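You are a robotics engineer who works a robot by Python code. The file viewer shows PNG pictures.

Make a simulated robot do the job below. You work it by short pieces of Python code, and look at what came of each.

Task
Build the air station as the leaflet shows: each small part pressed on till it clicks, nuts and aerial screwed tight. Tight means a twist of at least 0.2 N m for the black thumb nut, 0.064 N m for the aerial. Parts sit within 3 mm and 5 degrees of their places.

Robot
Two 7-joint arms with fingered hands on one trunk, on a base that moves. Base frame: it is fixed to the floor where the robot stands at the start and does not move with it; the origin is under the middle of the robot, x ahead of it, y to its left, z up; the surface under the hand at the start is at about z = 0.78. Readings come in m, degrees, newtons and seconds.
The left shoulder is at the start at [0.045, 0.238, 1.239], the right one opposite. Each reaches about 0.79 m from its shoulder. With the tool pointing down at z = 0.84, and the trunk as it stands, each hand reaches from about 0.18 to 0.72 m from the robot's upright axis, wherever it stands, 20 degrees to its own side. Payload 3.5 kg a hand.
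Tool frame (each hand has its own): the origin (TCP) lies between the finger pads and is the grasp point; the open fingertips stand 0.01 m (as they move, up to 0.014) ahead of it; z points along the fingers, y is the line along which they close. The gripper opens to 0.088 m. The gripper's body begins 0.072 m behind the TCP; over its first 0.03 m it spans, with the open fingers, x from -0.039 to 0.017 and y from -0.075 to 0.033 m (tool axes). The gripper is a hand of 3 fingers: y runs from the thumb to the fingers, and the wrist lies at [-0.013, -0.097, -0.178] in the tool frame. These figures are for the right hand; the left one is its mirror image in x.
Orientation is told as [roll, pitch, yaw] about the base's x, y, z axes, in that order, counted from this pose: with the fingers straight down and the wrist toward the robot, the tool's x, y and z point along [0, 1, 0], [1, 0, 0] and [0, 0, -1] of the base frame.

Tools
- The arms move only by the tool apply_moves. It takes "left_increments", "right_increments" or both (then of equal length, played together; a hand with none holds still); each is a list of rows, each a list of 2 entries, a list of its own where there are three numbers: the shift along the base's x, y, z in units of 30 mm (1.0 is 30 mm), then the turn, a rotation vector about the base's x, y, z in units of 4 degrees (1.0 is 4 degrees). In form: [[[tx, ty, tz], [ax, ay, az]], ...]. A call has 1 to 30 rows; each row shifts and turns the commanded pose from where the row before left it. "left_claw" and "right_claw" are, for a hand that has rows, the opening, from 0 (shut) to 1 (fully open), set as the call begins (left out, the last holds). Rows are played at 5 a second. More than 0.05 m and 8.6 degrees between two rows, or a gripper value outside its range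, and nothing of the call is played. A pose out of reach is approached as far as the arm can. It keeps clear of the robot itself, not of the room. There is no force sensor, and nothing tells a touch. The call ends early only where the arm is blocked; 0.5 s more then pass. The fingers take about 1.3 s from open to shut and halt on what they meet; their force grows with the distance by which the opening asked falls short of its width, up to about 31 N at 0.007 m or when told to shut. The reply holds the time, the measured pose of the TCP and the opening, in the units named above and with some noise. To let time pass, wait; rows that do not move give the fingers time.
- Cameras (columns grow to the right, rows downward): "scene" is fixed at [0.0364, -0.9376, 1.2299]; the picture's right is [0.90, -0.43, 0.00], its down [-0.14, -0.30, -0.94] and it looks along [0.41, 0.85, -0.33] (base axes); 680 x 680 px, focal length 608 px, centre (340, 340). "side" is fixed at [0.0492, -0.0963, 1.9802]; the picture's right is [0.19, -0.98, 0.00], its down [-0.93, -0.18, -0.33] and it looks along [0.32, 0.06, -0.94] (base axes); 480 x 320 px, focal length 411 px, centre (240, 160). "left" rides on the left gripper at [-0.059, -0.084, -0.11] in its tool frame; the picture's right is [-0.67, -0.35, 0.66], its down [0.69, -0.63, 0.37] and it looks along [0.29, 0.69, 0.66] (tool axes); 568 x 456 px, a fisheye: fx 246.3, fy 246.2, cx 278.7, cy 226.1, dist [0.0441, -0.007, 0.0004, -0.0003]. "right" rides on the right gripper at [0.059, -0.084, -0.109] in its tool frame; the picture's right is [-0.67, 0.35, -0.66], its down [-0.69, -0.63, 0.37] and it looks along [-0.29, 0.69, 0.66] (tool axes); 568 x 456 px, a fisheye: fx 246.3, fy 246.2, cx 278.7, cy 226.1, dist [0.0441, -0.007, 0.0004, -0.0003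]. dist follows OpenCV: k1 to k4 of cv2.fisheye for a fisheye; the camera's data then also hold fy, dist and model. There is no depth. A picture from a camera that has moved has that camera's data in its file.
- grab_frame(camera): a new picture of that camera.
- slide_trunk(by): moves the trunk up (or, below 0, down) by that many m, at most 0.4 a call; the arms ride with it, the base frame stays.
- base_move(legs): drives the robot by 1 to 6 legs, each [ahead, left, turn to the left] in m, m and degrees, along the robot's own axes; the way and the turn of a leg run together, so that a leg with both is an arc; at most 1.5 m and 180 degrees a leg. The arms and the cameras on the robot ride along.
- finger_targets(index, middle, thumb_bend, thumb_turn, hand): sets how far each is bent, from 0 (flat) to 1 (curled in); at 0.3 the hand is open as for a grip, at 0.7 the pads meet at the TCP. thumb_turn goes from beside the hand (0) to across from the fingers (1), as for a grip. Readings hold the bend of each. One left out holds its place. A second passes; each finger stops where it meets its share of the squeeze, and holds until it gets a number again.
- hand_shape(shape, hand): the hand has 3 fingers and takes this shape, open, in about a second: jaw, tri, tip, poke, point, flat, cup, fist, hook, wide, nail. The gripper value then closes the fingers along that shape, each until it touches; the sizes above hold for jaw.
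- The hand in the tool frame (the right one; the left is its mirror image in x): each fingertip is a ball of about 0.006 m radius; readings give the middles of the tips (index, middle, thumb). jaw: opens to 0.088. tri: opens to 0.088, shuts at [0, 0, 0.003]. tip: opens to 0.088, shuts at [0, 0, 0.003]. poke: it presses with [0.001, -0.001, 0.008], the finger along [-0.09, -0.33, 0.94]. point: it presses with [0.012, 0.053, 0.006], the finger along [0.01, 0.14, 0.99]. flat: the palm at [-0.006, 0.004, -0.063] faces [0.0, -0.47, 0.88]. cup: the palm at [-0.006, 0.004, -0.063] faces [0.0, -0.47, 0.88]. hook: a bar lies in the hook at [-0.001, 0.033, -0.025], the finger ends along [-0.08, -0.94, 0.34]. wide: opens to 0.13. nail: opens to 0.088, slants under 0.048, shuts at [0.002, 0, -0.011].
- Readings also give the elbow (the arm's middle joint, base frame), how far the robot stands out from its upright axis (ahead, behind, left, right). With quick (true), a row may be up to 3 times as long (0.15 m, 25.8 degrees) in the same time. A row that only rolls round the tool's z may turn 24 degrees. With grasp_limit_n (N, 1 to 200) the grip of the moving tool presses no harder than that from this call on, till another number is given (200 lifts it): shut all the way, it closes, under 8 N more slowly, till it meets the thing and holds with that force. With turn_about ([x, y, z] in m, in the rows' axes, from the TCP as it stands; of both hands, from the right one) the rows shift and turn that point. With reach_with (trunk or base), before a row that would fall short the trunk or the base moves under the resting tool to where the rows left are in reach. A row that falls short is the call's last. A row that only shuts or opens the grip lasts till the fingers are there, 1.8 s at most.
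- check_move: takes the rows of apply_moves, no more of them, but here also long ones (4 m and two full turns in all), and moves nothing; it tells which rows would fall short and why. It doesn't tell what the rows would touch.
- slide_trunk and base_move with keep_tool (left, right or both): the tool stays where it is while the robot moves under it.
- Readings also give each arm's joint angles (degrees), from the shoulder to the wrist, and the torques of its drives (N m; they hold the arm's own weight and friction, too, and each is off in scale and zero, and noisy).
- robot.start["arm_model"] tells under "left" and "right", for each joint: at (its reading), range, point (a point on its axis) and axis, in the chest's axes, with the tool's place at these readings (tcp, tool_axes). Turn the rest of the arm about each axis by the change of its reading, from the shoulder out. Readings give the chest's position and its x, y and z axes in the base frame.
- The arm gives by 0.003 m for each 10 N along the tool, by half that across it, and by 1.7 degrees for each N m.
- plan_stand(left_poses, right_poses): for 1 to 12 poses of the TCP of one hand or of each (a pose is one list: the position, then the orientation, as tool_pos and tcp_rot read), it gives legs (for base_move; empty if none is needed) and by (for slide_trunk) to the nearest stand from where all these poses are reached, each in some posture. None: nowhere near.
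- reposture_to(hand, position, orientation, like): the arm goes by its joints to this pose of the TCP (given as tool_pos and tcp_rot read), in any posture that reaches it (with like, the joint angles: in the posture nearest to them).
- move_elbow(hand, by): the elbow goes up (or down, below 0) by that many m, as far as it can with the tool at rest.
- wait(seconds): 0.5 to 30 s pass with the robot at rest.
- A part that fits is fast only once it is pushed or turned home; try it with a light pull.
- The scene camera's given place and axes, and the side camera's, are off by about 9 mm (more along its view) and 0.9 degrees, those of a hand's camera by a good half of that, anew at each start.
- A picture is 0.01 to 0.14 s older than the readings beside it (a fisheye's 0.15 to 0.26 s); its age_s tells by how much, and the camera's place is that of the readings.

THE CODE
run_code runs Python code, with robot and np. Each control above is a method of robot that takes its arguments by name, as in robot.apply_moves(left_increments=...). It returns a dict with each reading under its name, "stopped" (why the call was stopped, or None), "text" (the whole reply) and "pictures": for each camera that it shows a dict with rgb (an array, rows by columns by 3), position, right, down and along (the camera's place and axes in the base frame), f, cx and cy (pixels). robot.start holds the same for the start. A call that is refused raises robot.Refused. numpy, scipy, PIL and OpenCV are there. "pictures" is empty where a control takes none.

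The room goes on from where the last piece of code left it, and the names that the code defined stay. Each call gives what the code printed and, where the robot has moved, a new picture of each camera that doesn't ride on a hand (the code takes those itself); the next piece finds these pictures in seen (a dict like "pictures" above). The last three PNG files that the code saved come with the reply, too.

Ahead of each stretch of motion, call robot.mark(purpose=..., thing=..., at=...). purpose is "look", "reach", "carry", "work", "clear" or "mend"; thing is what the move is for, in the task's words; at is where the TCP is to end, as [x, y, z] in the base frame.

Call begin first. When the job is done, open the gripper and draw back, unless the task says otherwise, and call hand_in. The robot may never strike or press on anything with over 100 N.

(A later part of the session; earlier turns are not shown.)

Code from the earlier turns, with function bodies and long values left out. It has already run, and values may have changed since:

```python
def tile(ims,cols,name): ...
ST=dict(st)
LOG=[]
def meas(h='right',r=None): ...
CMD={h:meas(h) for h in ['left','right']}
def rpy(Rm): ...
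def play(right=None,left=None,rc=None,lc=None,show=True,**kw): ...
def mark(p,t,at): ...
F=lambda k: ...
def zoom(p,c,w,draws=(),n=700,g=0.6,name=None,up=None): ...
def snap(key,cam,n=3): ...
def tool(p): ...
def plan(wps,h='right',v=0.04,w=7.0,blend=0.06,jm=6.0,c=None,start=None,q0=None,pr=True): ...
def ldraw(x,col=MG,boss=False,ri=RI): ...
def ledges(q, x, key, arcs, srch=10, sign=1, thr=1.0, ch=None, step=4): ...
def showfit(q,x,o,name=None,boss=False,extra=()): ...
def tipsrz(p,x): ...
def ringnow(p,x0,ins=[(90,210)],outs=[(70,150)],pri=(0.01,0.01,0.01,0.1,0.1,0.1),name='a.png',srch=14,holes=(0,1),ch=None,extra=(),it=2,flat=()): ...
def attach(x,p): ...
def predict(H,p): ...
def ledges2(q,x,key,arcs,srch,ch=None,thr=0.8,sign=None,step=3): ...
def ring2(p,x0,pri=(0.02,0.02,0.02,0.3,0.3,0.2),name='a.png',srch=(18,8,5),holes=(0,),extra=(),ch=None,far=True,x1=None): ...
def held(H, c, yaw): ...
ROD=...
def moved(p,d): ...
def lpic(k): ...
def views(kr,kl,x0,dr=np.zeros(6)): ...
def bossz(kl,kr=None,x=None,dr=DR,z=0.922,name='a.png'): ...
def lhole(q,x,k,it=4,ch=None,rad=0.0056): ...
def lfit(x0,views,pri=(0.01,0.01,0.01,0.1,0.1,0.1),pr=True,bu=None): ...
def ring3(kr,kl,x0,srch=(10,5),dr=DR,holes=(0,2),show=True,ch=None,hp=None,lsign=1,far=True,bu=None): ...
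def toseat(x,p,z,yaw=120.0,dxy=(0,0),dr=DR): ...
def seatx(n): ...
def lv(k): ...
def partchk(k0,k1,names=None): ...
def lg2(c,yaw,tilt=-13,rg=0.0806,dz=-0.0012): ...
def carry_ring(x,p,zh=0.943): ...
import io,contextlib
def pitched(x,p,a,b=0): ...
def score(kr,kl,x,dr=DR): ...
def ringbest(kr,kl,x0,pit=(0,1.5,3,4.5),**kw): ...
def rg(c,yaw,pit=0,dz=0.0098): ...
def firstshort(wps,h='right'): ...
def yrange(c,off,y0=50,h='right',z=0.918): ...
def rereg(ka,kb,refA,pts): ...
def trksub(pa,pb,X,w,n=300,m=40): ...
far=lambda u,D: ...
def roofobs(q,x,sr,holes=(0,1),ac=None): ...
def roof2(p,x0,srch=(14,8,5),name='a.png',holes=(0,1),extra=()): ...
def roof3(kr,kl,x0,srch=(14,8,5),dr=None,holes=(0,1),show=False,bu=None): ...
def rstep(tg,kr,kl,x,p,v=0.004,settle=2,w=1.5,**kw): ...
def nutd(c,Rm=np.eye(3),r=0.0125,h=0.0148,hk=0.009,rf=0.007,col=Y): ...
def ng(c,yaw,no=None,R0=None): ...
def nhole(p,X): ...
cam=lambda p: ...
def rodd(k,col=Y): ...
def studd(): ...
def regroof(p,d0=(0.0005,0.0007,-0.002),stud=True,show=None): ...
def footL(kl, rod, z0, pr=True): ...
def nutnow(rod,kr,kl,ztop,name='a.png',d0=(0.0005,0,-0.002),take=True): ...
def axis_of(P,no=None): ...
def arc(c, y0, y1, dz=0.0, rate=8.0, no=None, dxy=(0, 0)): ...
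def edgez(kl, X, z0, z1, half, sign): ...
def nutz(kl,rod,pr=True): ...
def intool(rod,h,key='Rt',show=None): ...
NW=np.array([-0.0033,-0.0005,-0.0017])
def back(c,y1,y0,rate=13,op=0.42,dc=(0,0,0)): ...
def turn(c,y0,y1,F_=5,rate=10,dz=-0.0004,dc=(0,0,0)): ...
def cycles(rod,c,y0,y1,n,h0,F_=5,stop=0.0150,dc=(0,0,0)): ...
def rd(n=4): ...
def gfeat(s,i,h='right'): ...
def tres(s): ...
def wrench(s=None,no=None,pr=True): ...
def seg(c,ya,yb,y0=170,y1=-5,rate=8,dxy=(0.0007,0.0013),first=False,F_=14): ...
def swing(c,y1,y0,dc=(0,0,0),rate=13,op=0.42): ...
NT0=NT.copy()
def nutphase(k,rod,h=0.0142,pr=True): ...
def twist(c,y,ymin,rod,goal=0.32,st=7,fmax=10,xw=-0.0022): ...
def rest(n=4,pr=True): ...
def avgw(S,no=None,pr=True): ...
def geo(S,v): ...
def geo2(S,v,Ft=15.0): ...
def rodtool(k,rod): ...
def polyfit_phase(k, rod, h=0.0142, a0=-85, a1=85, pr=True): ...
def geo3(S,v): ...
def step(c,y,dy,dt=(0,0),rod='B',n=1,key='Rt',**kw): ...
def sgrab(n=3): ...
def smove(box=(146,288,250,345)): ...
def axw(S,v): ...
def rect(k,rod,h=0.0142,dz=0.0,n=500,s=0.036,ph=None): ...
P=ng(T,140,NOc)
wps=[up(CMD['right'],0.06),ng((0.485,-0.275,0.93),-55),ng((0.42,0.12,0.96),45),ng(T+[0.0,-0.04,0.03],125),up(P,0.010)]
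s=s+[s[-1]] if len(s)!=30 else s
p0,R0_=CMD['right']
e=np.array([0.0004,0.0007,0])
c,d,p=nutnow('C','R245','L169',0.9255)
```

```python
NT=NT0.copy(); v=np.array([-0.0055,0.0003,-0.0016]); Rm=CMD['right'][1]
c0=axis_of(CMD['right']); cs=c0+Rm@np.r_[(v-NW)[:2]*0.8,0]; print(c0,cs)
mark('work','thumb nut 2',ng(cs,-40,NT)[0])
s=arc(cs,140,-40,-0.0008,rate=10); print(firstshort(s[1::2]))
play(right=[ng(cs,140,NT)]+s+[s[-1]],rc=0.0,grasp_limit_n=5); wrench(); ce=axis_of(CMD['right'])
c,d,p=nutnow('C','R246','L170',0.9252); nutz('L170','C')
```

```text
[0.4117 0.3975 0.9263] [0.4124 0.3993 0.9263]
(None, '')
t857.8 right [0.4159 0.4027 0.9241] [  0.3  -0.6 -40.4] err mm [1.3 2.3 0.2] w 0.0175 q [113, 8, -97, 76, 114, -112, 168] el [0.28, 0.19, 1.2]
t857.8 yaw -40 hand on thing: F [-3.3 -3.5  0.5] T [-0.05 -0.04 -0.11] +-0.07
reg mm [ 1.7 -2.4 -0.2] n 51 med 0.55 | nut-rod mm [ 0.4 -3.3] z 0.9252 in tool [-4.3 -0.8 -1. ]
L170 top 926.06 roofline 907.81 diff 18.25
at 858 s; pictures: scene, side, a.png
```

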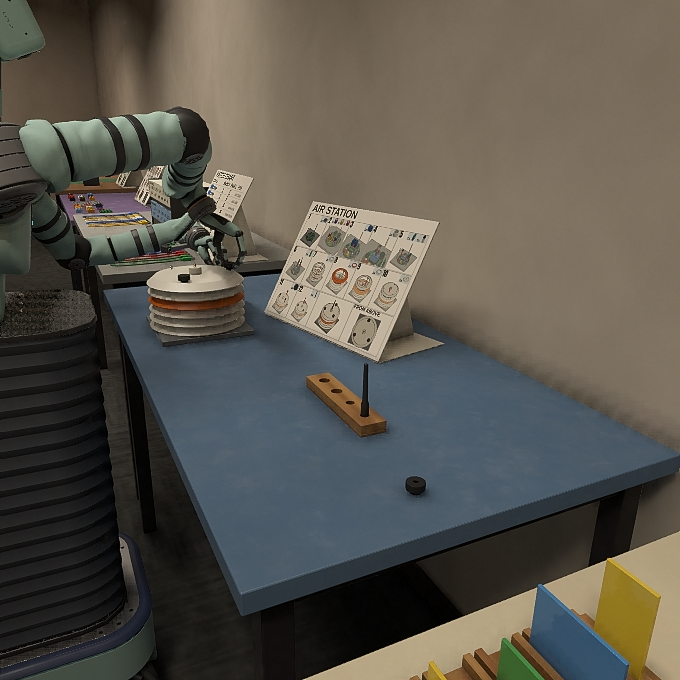

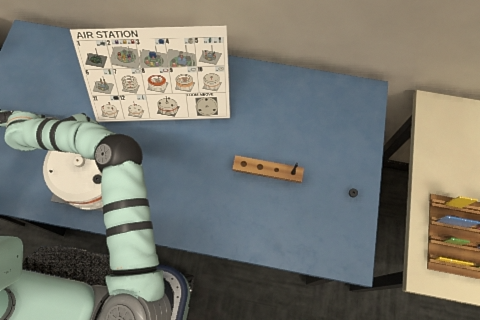

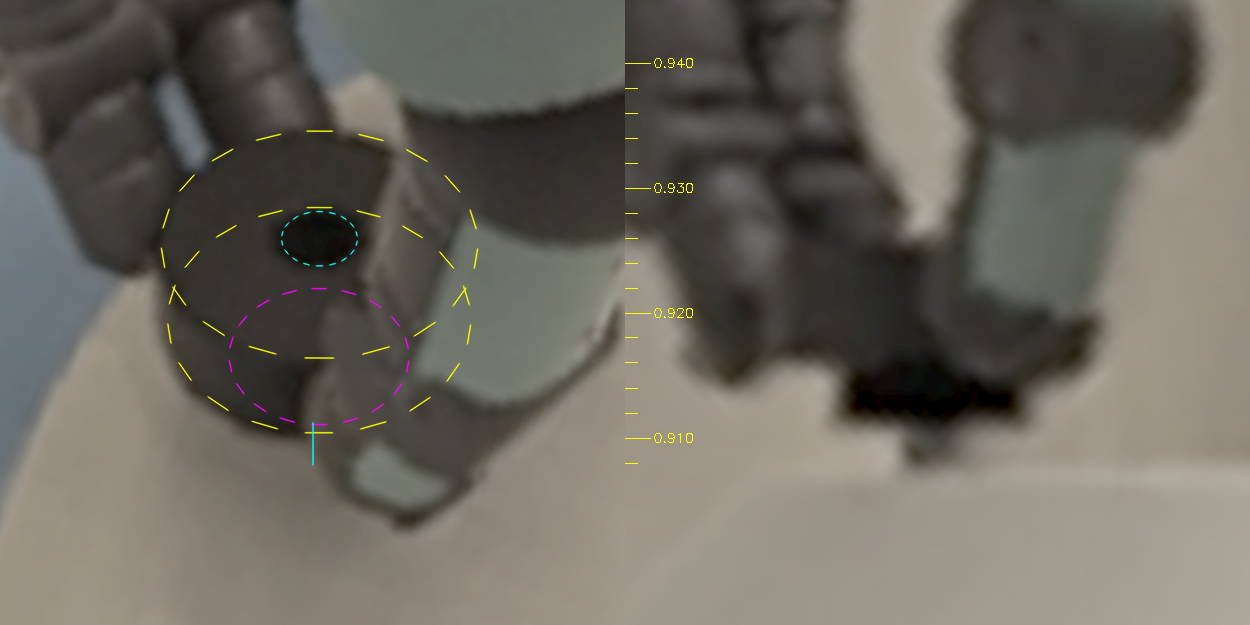

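```python
def gap(kl,rod,pr=True):
    X=ROD[rod]; off=np.r_[np.linspace(-0.0065,-0.004,5),np.linspace(0.004,0.0065,5)]
    b=edgez(kl,X,0.9075,0.9135,off,-1); roof=edgez(kl,np.array([0.375,0.40,0]),0.904,0.911,np.linspace(-0.01,0.01,15),-1)
    top=edgez(kl,X,0.9195,0.928,np.linspace(-0.0012,0.0008,5),1)
    if pr: print(kl,'bottom-roof %.2f top-roof %.2f roof %.2f'%((b-roof)*1000,(top-roof)*1000,roof*1000))
    return b-roof,top-roof
gap('L169','C'); gap('L170','C')
```

```text
L169 bottom-roof 3.54 top-roof 19.15 roof 907.60
L170 bottom-roof 3.03 top-roof 18.58 roof 907.81
at 858 s; pictures: none, as the robot has not moved
```

```python
def nutin(rod,h,key='Rt'):
    # nut's hole in the tool frame, from the picture alone (height from the arm's z)
    snap(key,'right'); p=F(key); t,Rm=tool(p); z=0.9074+h+0.0012; c=nhole(p,np.r_[(t+Rm@NW)[:2],z]); return Rm.T@(c-t),Rm
def stroke(rod,cs,ce,y0,y1,h,F_=5,rate=10):
    c=axis_of(CMD['right']); ya=rpy(CMD['right'][1])[2]; swing(c,ya,y0,dc=cs-c)
    if ST.get('stopped'): return None
    v,Rm=nutin(rod,h); e=Rm@np.r_[(v-NW)[:2],0]
    if np.abs(e).max()>0.004: print('off',e,v); return None
    cs2=cs+0.6*e; dz=-0.001*abs(y1-y0)/360
    s=arc(cs2,y0,y1,dz,rate=rate,dxy=(ce-cs2)[:2]); play(right=[CMD['right']]+s+[s[-1]],rc=0.0,grasp_limit_n=F_,show=False); w=wrench(pr=False)
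    ce2=np.r_[ce[:2]-0.00025*w[:2].clip(-6,6),cs2[2]+dz]
    snap('Lt','left'); g=gap('Lt',rod,pr=False)
    print('t%.1f start in tool'%ST['time'],(v*1000).round(1),'end F',w[:3].round(1),'Tz %.2f'%w[5],'gap %.2f top %.2f'%(g[0]*1000,g[1]*1000),'el z %.2f'%ST['right_elbow'][2],'q7 %.0f'%ST['right_joint angles'][6],(np.array(ST['right_fingertips'])[:,0]*1000).round(1))
    return cs2+[0,0,dz],ce2,g
cs=np.r_[cs[:2],ce[2]]; ce=ce+[0.001,0.001,0]; h=0.0178
for i in range(2):
    o=stroke('C',cs,ce,140,-40,h)
    if o is None: break
    cs,ce,g=o; h-=0.0005
print(cs,ce)
```

```text
t866.6 start in tool [-3.6 -1.5 -2. ] end F [-1.1 -1.   1.4] Tz 0.02 gap 2.74 top 18.06 el z 1.21 q7 166 [  5.4 -10.4   0.5]
t875.5 start in tool [-4.6  1.2  0.3] end F [-2.3 -1.1  1.4] Tz -0.01 gap 2.14 top 17.70 el z 1.20 q7 167 [ 5.1 -9.3  0.6]
[0.4126 0.4003 0.9245] [0.4142 0.4008 0.9245]
at 876 s; pictures: scene, side
```

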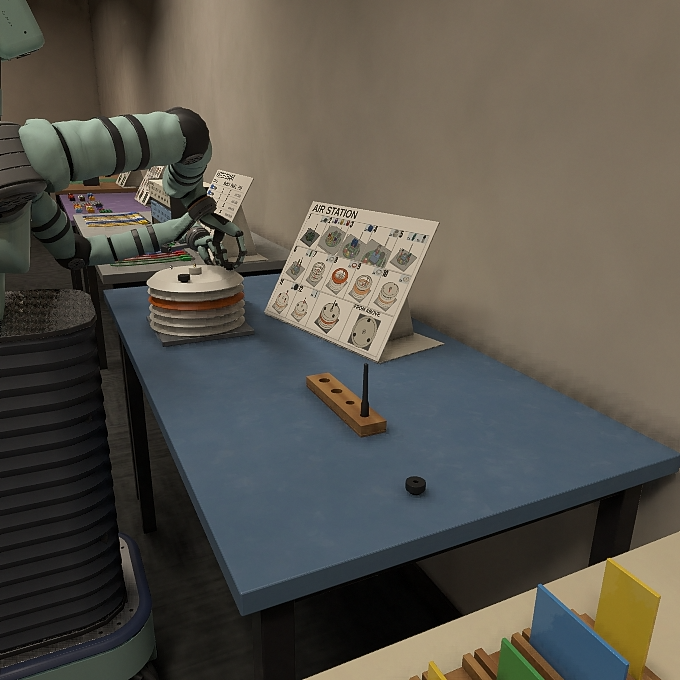

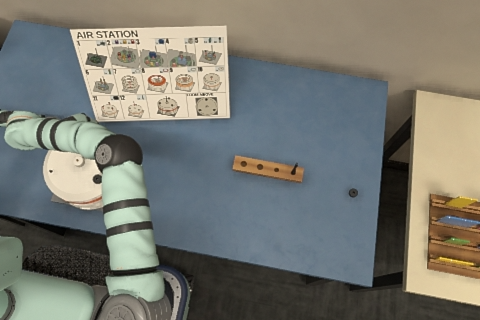

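```python
def nutin(rod,h,key='Rt'):
    with contextlib.redirect_stdout(io.StringIO()): return intool(rod,h,key)
for i in range(4):
    o=stroke('C',cs,ce,140,-40,h)
    if o is None: break
    cs,ce,g=o; h-=0.0005
print(cs,ce,h)
snap('L171','left'); ql=zoom(lpic('L171'),ROD['C']+[0,0,0.915],0.05,(),n=625,g=0.6); tile([ql['rgb'],zoom(F('Rt'),ROD['C']+[0,0,0.92],0.07,(),n=625,g=0.6)['im']],2,'a.png')
```

```text
t884.7 start in tool [-3.6 -1.  -0.2] end F [0.1 2.1 0.9] Tz -0.07 gap 1.75 top 17.15 el z 1.21 q7 166 [ 4.3 -9.6 -1.3]
t893.7 start in tool [-3.6 -0.7  0.7] end F [-1.2  0.   0.1] Tz 0.02 gap 1.12 top 16.65 el z 1.20 q7 167 [ 5.5 -8.9 -0.4]
t902.8 start in tool [-2.4  0.2 -0.6] end F [ 1.8 -0.   1.4] Tz -0.04 gap 0.75 top 16.09 el z 1.21 q7 166 [ 5.6 -8.7 -1.4]
t912.0 start in tool [-4.6 -0.5  1.1] end F [-2.1 -4.3  2.7] Tz -0.08 gap 0.34 top 16.23 el z 1.19 q7 168 [ 5.1 -9.4  0.2]
[0.413  0.4008 0.9225] [0.4145 0.4013 0.9225] 0.014799999999999997
at 912 s; pictures: scene, side, a.png
```

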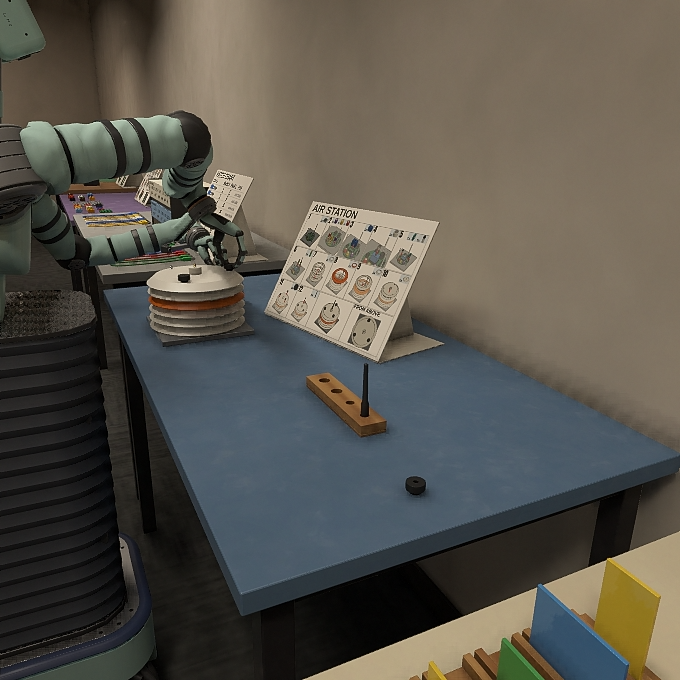

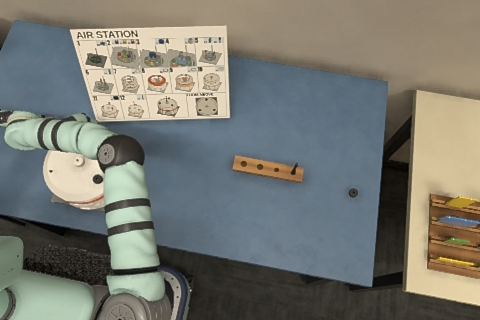

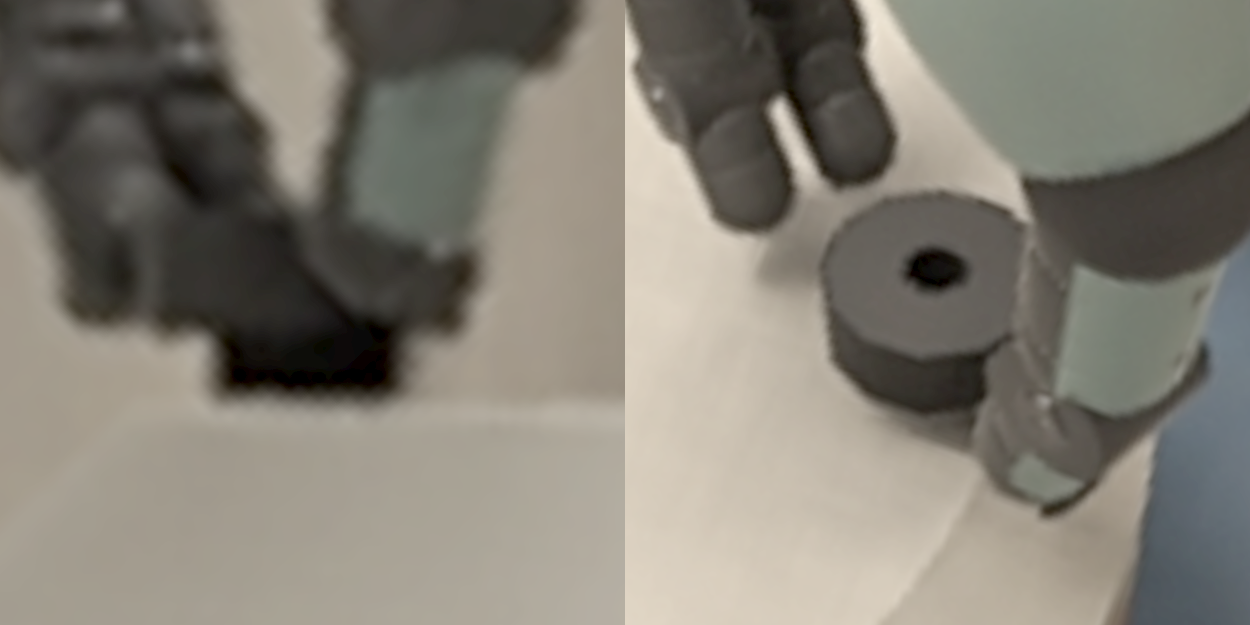

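```python
cs=cs-[0,0,0.0015]; ce=ce-[0,0,0.0015]
o=stroke('C',cs,ce,140,-40,h); cs,ce,g=o; h-=0.0005
snap('L172','left')
swing(axis_of(CMD['right']),-40,140,dc=cs-axis_of(CMD['right']))
snap('R247','right',n=5); v,ph=nutphase('R247','C',h=0.0144); polyfit_phase('R247','C',h=0.0144,a1=10)
ql=zoom(lpic('L172'),ROD['C']+[0,0,0.915],0.05,(),n=500,g=0.6); tile([ql['rgb'],rect('R247','C',h=0.0144)],2,'a.png')
```

```text
t921.4 start in tool [-2.7 -0.   0.7] end F [ 1.   1.1 -0.7] Tz -0.06 gap 0.36 top 18.54 el z 1.20 q7 167 [  4.4 -10.   -1.4]
    in tool [-3.5 -1.2  0.7] phase 3.8 amp 0.26
R247 phase 3.8 amp 0.26 r 13.95 n 75
at 925 s; pictures: scene, side, a.png
```

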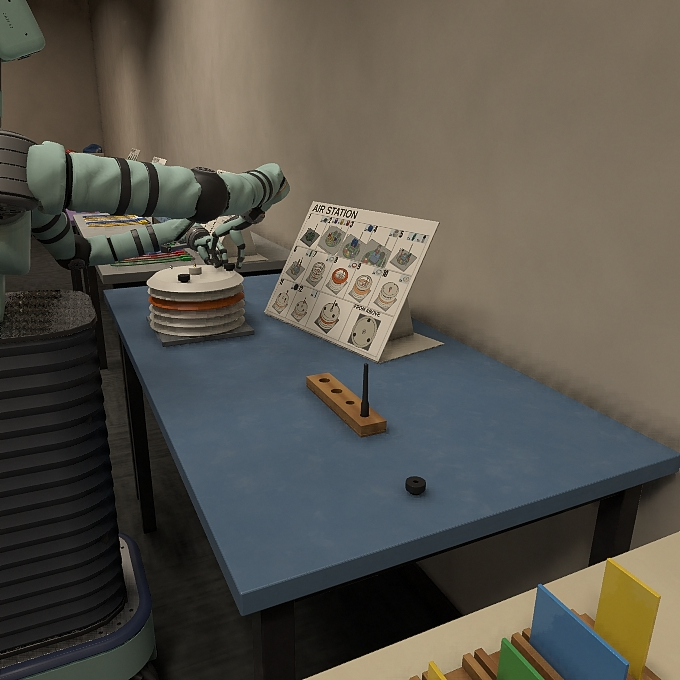

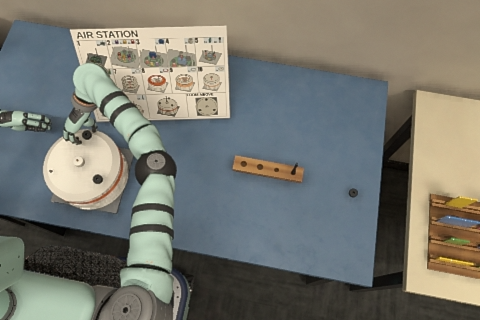

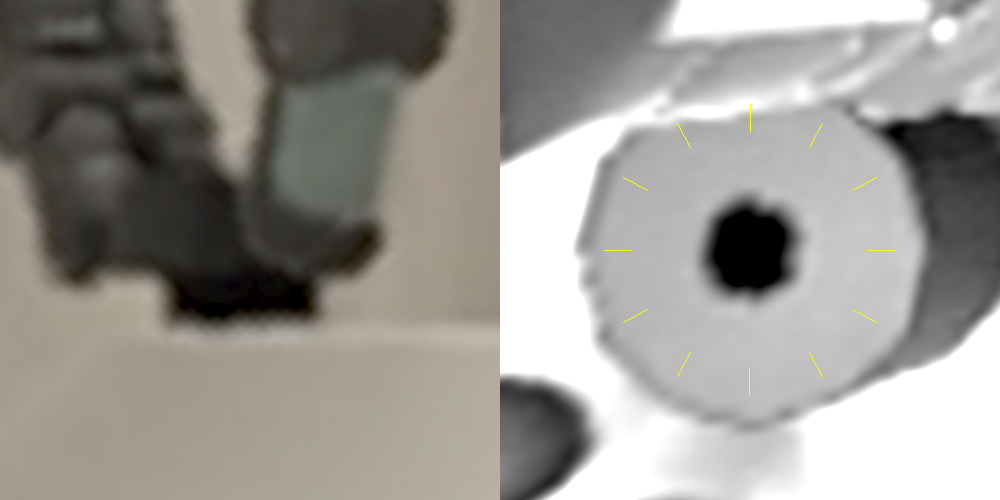

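```python
print((meas('right')[0]-CMD['right'][0])*1000,CMD['right'][0])
def fstep(c,y,dy,rod,key='Rt',dt=(0,0,0),first=None,n=0,h=0.0143):
    c2=c+CMD['right'][1]@np.array(dt,float)+np.r_[(ce-cs)[:2]*dy/180,0]
    s=arc(c,y,y-dy,c2[2]-c[2],rate=10,dxy=(c2-c)[:2]); s=s+[s[-1]]
    if first: play(right=[ng(c,y,NT)]+s,rc=0.0,grasp_limit_n=first,show=False)
    else: play(right=s,show=False)
    S=[LOG[-1]]+(rest(n,False) if n else []); snap(key,'right',n=4); v,ph=nutphase(key,rod,h=h,pr=False); m=avgw(S,np.array([v[0]+0.001,v[1],0.003])); print('      in tool',(v*1000).round(1),'phase %.1f'%ph)
    return c2,y-dy,v,ph,m
cC=cs-[0,0,0.0012]; yC=140; PH=[3.8]
cC,yC,v,ph,m=fstep(cC,yC,20,'C',key='R248',first=5); PH.append(ph)
cC,yC,v,ph,m=fstep(cC,yC,20,'C',key='R249'); PH.append(ph)
tile([rect(k,'C') for k in ['R247','R248','R249']],3,'a.png')
```

```text
[0.4012 1.43   5.1989] [0.4103 0.3996 0.9189]
t926.7 yaw 120 n=1 F tool [-1.8 -0.3 -0.6] Tz 0.071 [0.07] tips [[4.6, 12.8, 2.9], [-8.7, 14.7, 3.1], [0.0, -18.4, 3.1]] [0.63, 0.61, 0.6, 1.0]
      in tool [-4.5 -0.1 -1.2] phase 29.9
t928.0 yaw 100 n=1 F tool [-3.3 -0.  -0.3] Tz 0.033 [0.03] tips [[4.6, 12.8, 2.9], [-8.7, 14.7, 3.1], [-0.4, -18.4, 2.0]] [0.63, 0.62, 0.6, 1.0]
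      in tool [-4.  -0.5 -0.9] phase 11.1
at 928 s; pictures: scene, side, a.png
```

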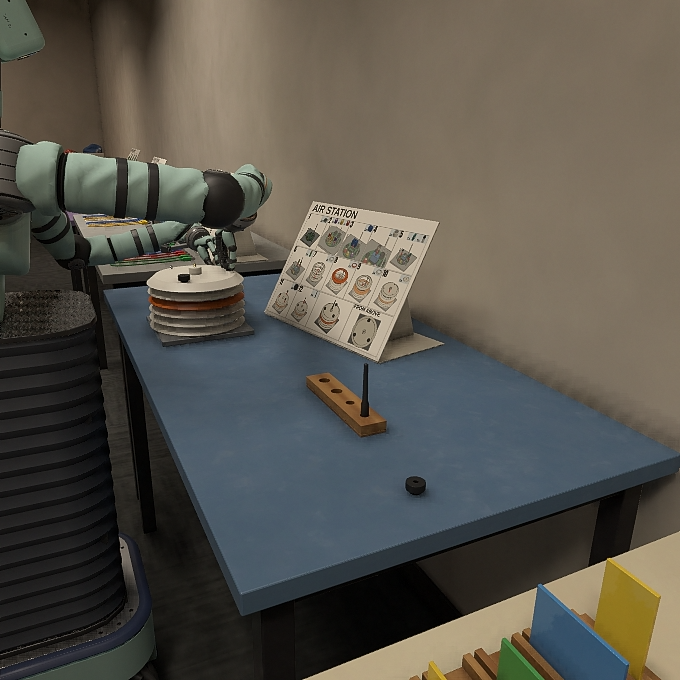

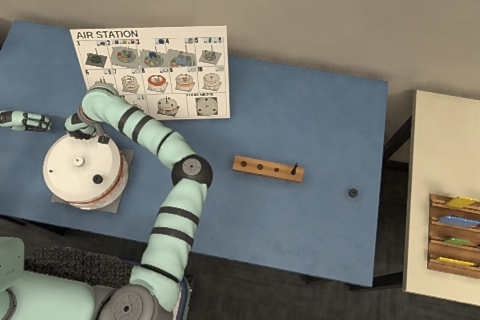

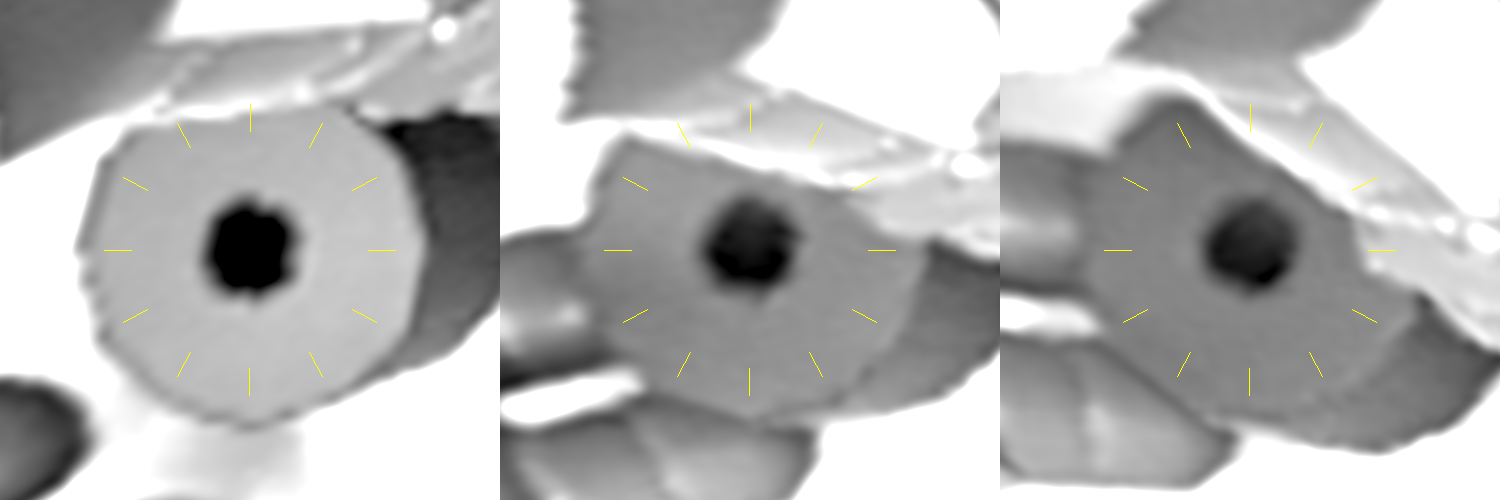

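```python
kk=250
while yC>0:
    cC,yC,v,ph,m=fstep(cC,yC,20,'C',key='R%d'%kk,dt=(float(np.clip(0.4*(v[0]+0.0033),-0.0007,0.0007)),0,0)); PH.append(ph); kk+=1
    d=(PH[-2]-PH[-1]+5)%30-5; print('      turned',round(d,1))
    if d<12 or ST.get('stopped'): break
tile([rect('R%d'%k,'C') for k in range(max(248,kk-3),kk)],3,'a.png')
```

```text
t929.2 yaw 80 n=1 F tool [-3.5 -0.2 -0.8] Tz 0.030 [0.03] tips [[5.3, 12.7, 3.5], [-9.1, 16.0, 4.2], [-0.1, -18.5, 2.6]] [0.64, 0.62, 0.6, 1.0]
      in tool [-4.9 -0.6 -0.9] phase 20.7
      turned 20.4
t930.5 yaw 60 n=1 F tool [-3.9 -1.5 -1.9] Tz -0.040 [-0.04] tips [[6.1, 13.1, 4.4], [-9.6, 14.7, 2.5], [-1.2, -18.3, 2.2]] [0.63, 0.62, 0.6, 1.0]
      in tool [-3.5 -1.2 -1.4] phase 2.0
      turned 18.7
t931.8 yaw 40 n=1 F tool [-2.4 -0.2 -1.5] Tz -0.154 [-0.15] tips [[6.1, 13.1, 4.4], [-7.9, 14.0, 3.3], [-2.1, -19.3, 2.0]] [0.63, 0.63, 0.6, 1.0]
      in tool [-3.3 -1.5  0.1] phase 22.7
      turned 9.2
at 932 s; pictures: scene, side, a.png
```

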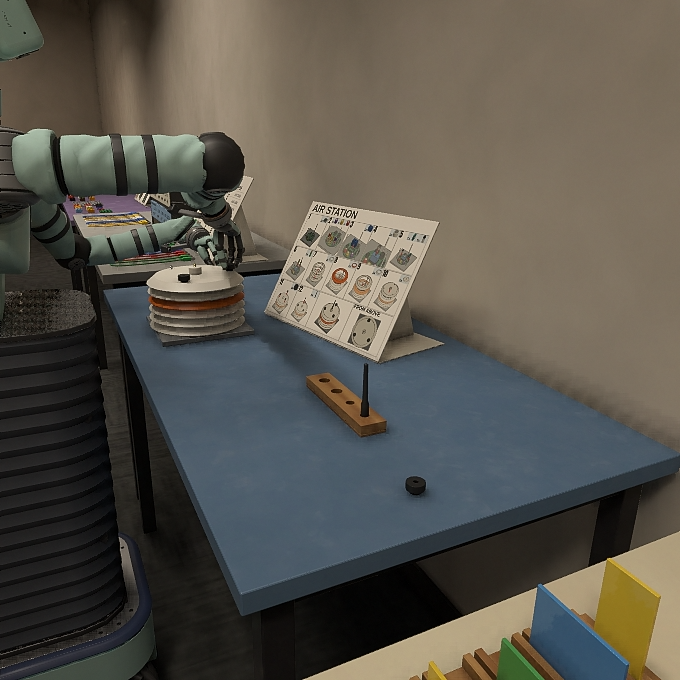

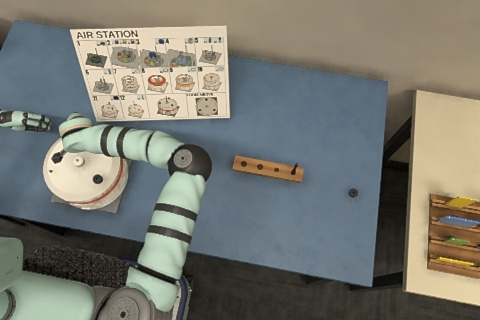

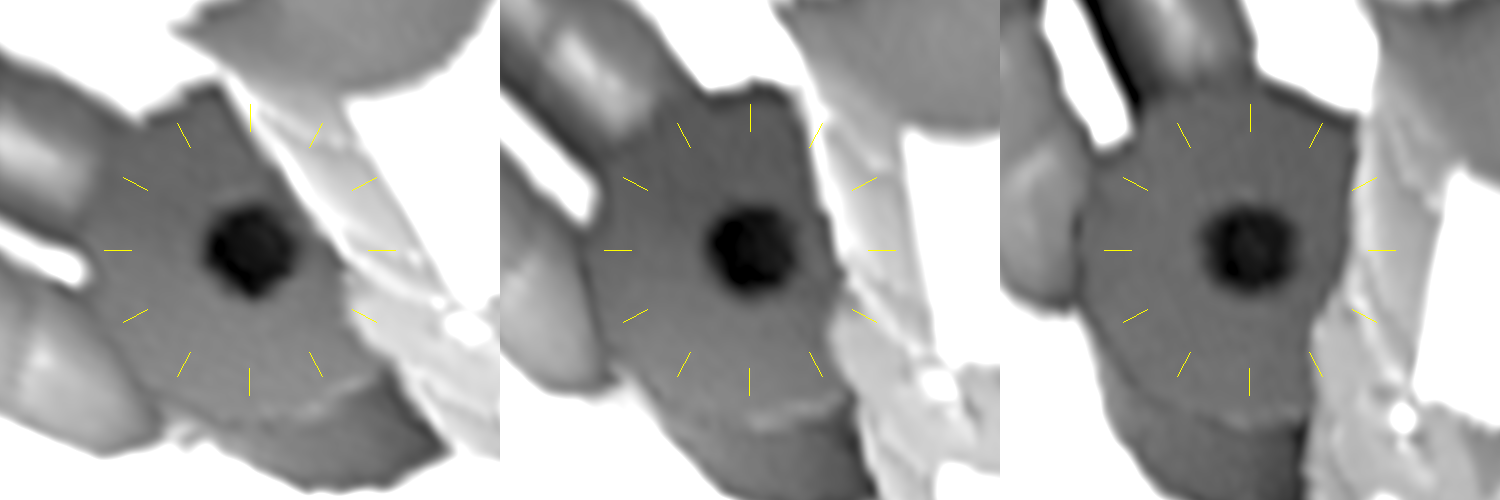

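```python
for i in range(2):
    cC,yC,v,ph,m=fstep(cC,yC,10,'C',key='R%d'%kk,n=2); PH.append(ph); kk+=1
tile([rect('R%d'%k,'C') for k in range(kk-3,kk)],3,'a.png')
```

```text
t933.8 yaw 30 n=3 F tool [-2.1  1.2  0.2] Tz -0.107 [-0.14 -0.1  -0.08] tips [[5.8, 11.5, 4.4], [-7.9, 14.0, 3.3], [-1.2, -19.8, 2.0]] [0.64, 0.63, 0.6, 1.0]
      in tool [-3.6 -0.8  0.8] phase 11.9
t935.7 yaw 20 n=3 F tool [-2.1 -0.7 -0.3] Tz -0.094 [-0.1  -0.09 -0.09] tips [[5.3, 12.7, 4.5], [-7.9, 14.0, 3.3], [-1.2, -19.8, 2.0]] [0.63, 0.62, 0.6, 1.0]
      in tool [-1.7 -2.8 -2.3] phase 0.5
at 936 s; pictures: scene, side, a.png
```

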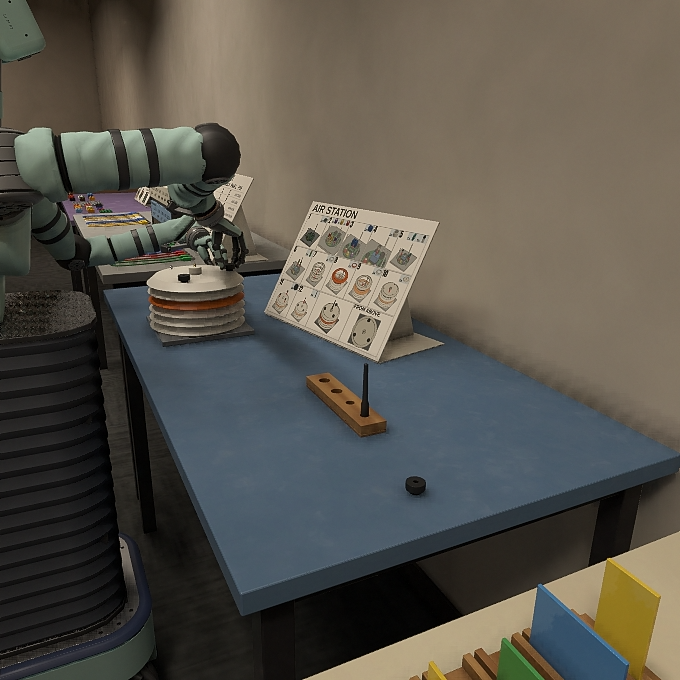

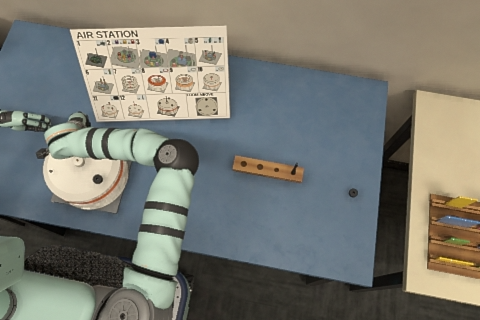

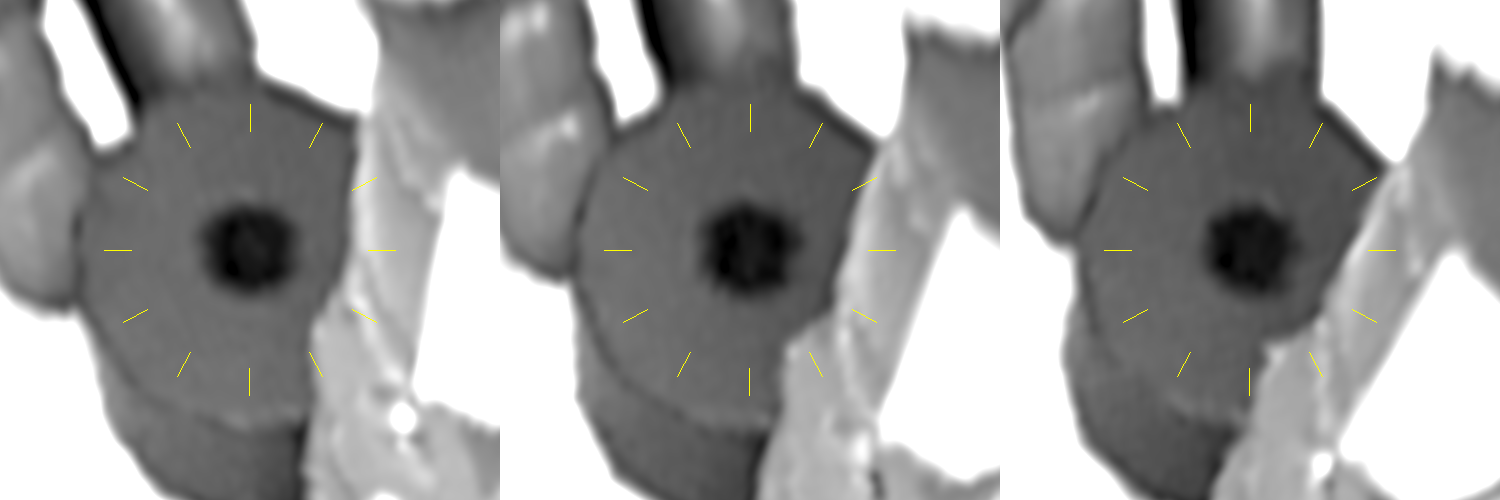

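```python
while yC>-30:
    cC,yC,v,ph,m=fstep(cC,yC,15,'C',key='R%d'%kk,n=2); PH.append(ph); kk+=1
    d=(PH[-2]-PH[-1]+5)%30-5; print('      turned',round(d,1))
    if d<7 or ST.get('stopped'): break
tile([rect('R%d'%k,'C') for k in range(kk-3,kk)],3,'a.png')
```

```text
t937.9 yaw 5 n=3 F tool [-1.3  0.6  0.1] Tz -0.047 [-0.08 -0.02 -0.04] tips [[5.3, 12.7, 4.5], [-7.9, 14.0, 3.3], [-1.2, -19.8, 2.0]] [0.63, 0.62, 0.6, 1.0]
      in tool [-2.8 -1.8 -0.6] phase 18.0
      turned 12.5
t940.1 yaw -10 n=3 F tool [-0.4  1.3  0.3] Tz -0.053 [-0.02 -0.05 -0.09] tips [[5.3, 12.7, 4.5], [-8.9, 13.7, 4.1], [-1.2, -19.8, 2.0]] [0.63, 0.62, 0.6, 1.0]
      in tool [-3.5 -1.8 -0.1] phase 3.7
      turned 14.3
t942.0 yaw -25 n=3 F tool [ 0.7  1.3 -0.6] Tz -0.029 [-0.01 -0.02 -0.05] tips [[5.1, 13.0, 3.1], [-9.2, 14.5, 3.7], [-1.4, -19.8, 2.1]] [0.64, 0.62, 0.6, 1.0]
      in tool [-3.6 -1.7 -0.5] phase 18.8
      turned 14.9
t944.4 yaw -40 n=3 F tool [ 1.   0.9 -1.9] Tz -0.096 [-0.13 -0.11 -0.05] tips [[5.1, 13.0, 3.1], [-9.1, 15.0, 3.7], [-1.4, -19.8, 2.1]] [0.64, 0.62, 0.6, 1.0]
      in tool [-4.2 -1.4 -0.3] phase 6.5
      turned 12.3
at 944 s; pictures: scene, side, a.png
```

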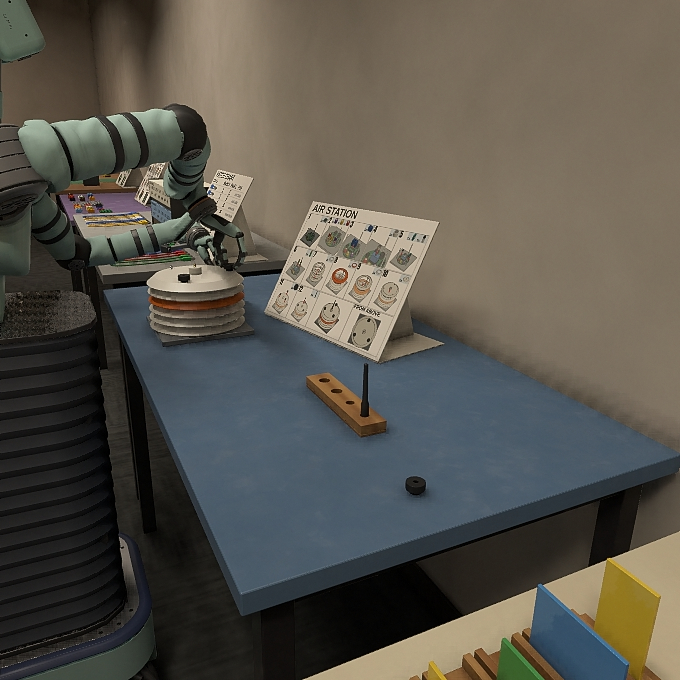

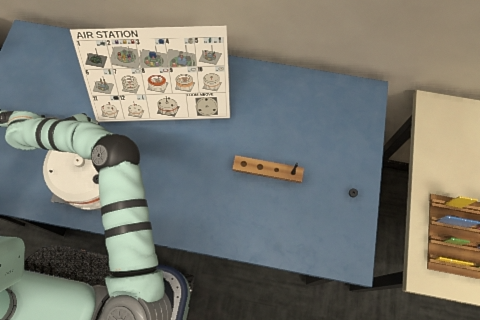

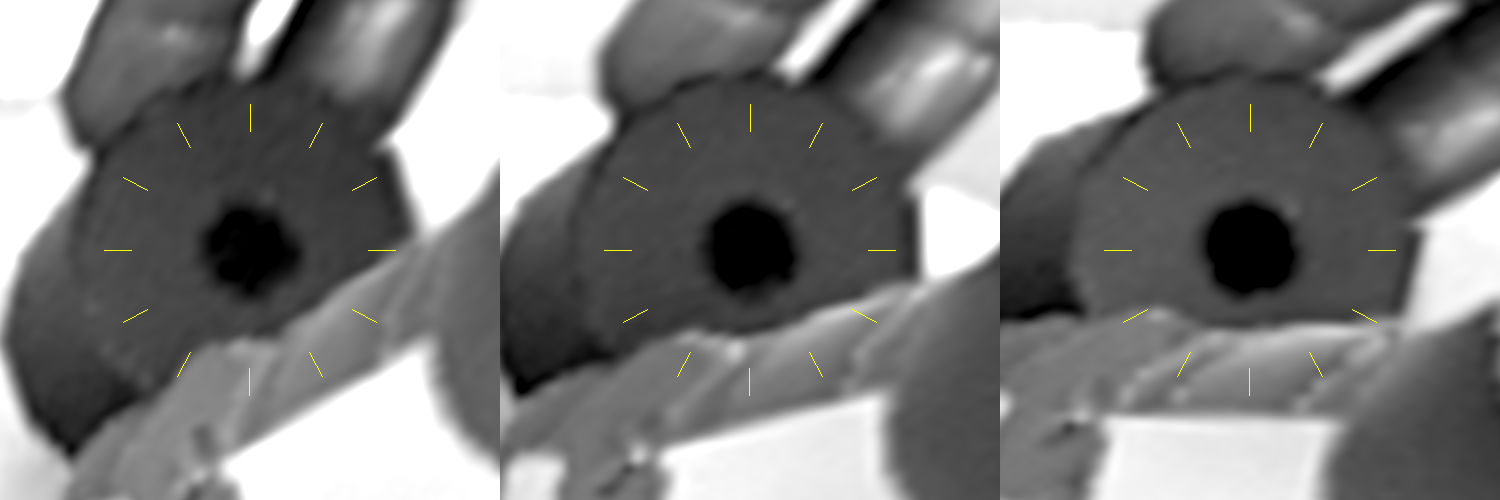

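```python
c=axis_of(CMD['right']); cs=np.r_[cs[:2],c[2]]; swing(c,-40,135,dc=cs-c); print((meas('right')[0]-CMD['right'][0])*1000)
snap('R%d'%kk,'right',n=5); v,ph=nutphase('R%d'%kk,'C'); PH.append(ph); kk+=1
Rm=CMD['right'][1]; cC=cs+Rm@np.r_[0.7*(v-NW)[:2],np.clip(0.5*(v[2]+0.0015),-0.001,0.001)]; yC=135; first=5
while yC>-20:
    cC,yC,v,ph,m=fstep(cC,yC,20,'C',key='R%d'%kk,first=first); PH.append(ph); kk+=1
    d=(PH[-2]-PH[-1]+5)%30-5; print('      turned',round(d,1))
    if (d<8 and not first) or ST.get('stopped'): break
    first=None
tile([rect('R%d'%k,'C') for k in range(kk-3,kk)],3,'a.png')
```

```text
[ 0.7902 -0.0699  4.2989]
    in tool [-3.9 -0.6 -1.1] phase 6.7 amp 0.12
t950.5 yaw 115 n=1 F tool [-0.2  1.  -0.1] Tz -0.038 [-0.04] tips [[4.9, 13.9, 3.8], [-9.0, 14.2, 3.7], [-1.0, -19.3, 2.8]] [0.63, 0.62, 0.6, 1.0]
      in tool [-2.4 -1.2 -0.9] phase 5.6
      turned 1.0
t951.8 yaw 95 n=1 F tool [0.6 0.7 0.3] Tz -0.011 [-0.01] tips [[5.4, 13.2, 2.4], [-9.9, 13.0, 4.6], [-0.2, -18.7, 3.2]] [0.63, 0.62, 0.61, 1.0]
      in tool [-2.8 -0.6 -0.2] phase 24.2
      turned 11.4
t953.2 yaw 75 n=1 F tool [-1.5  0.6 -0.7] Tz 0.022 [0.02] tips [[5.2, 12.4, 3.2], [-8.8, 14.8, 3.9], [1.3, -18.0, 2.6]] [0.64, 0.61, 0.61, 1.0]
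      in tool [-4.4 -0.8 -0.3] phase 15.6
      turned 8.6
t954.7 yaw 55 n=1 F tool [0.1 0.7 0.2] Tz 0.022 [0.02] tips [[5.2, 14.0, 3.3], [-9.0, 14.6, 2.7], [0.3, -18.1, 3.4]] [0.63, 0.62, 0.6, 1.0]
      in tool [-2.9 -0.6  0.2] phase 13.8
      turned 1.8
at 955 s; pictures: scene, side, a.png
```

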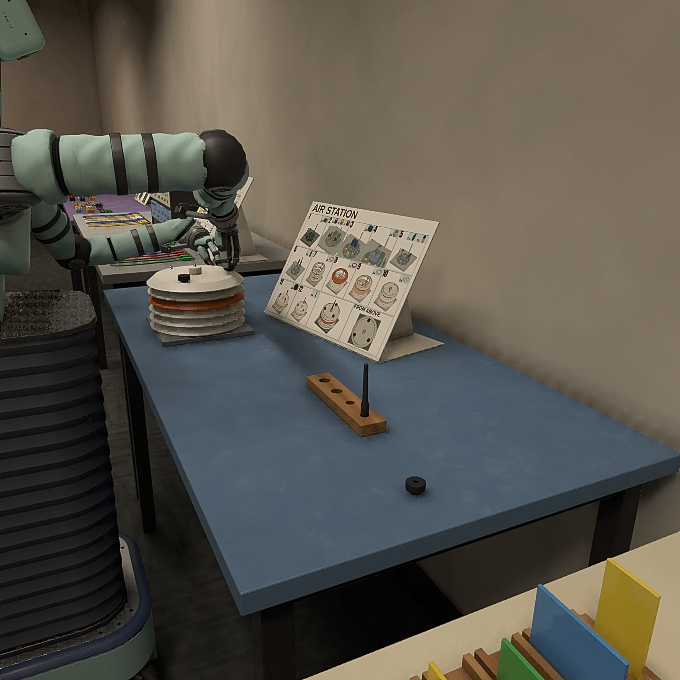

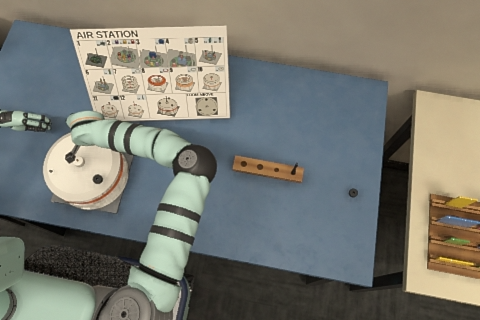

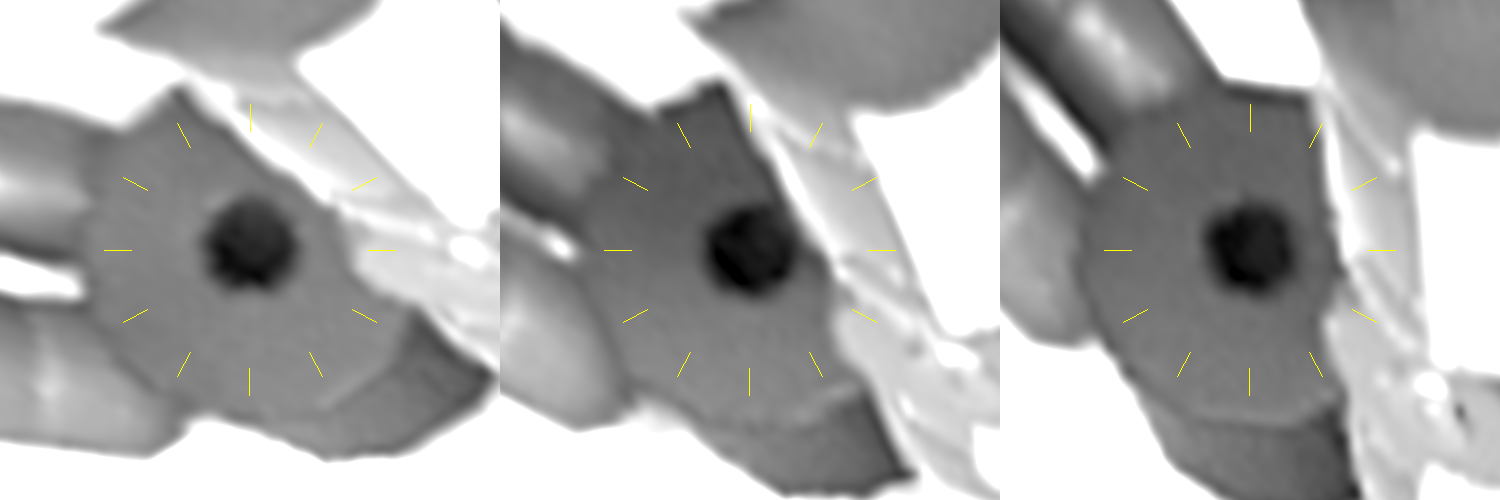

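```python
first=14
while yC>-25:
    cC,yC,v,ph,m=fstep(cC,yC,15,'C',key='R%d'%kk,first=first,n=1); PH.append(ph); kk+=1
    d=(PH[-2]-PH[-1]+5)%30-5; print('      turned',round(d,1))
    if (d<4 and not first) or ST.get('stopped') or ST['right_fingertips'][2][0]>0.004: break
    first=None
tile([rect('R%d'%k,'C') for k in range(kk-3,kk)],3,'a.png')
```

```text
t956.5 yaw 40 n=2 F tool [-0.   1.3 -1. ] Tz -0.055 [-0.11  0.  ] tips [[5.7, 12.9, 3.3], [-9.0, 14.0, 2.2], [0.7, -17.4, 1.7]] [0.64, 0.63, 0.6, 1.0]
      in tool [-2.5 -1.  -0.6] phase 27.6
      turned 16.3
t957.8 yaw 25 n=2 F tool [-2.2 -1.1 -2.1] Tz -0.173 [-0.21 -0.13] tips [[4.6, 13.2, 3.1], [-9.0, 14.0, 2.2], [1.0, -17.7, 2.0]] [0.64, 0.63, 0.6, 1.0]
      in tool [-2.5 -0.6 -0. ] phase 15.2
      turned 12.3
t959.5 yaw 9 n=2 F tool [-4.4 -0.4 -2.1] Tz -0.249 [-0.27 -0.23] tips [[4.1, 12.0, 2.6], [-9.0, 14.0, 2.2], [4.0, -17.0, 2.2]] [0.65, 0.63, 0.61, 0.99]
      in tool [-3.2 -1.1 -1. ] phase 3.5
      turned 11.8
t961.0 yaw -5 n=2 F tool [-7.6  0.2 -3.1] Tz -0.265 [-0.26 -0.27] tips [[4.8, 10.5, 3.2], [-9.7, 14.4, 3.9], [0.4, -17.1, 3.2]] [0.66, 0.62, 0.61, 1.0]
      in tool [-5.7 -0.9 -0.2] phase 28.9
      turned 4.6
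t962.8 yaw -20 n=2 F tool [-6.6  1.7 -1.3] Tz -0.237 [-0.2  -0.27] tips [[6.6, 11.3, 2.9], [-8.0, 14.9, 3.9], [-1.0, -17.0, 1.9]] [0.65, 0.61, 0.6, 1.0]
      in tool [-5.1 -0.9 -0.2] phase 27.2
      turned 1.7
at 963 s; pictures: scene, side, a.png
```

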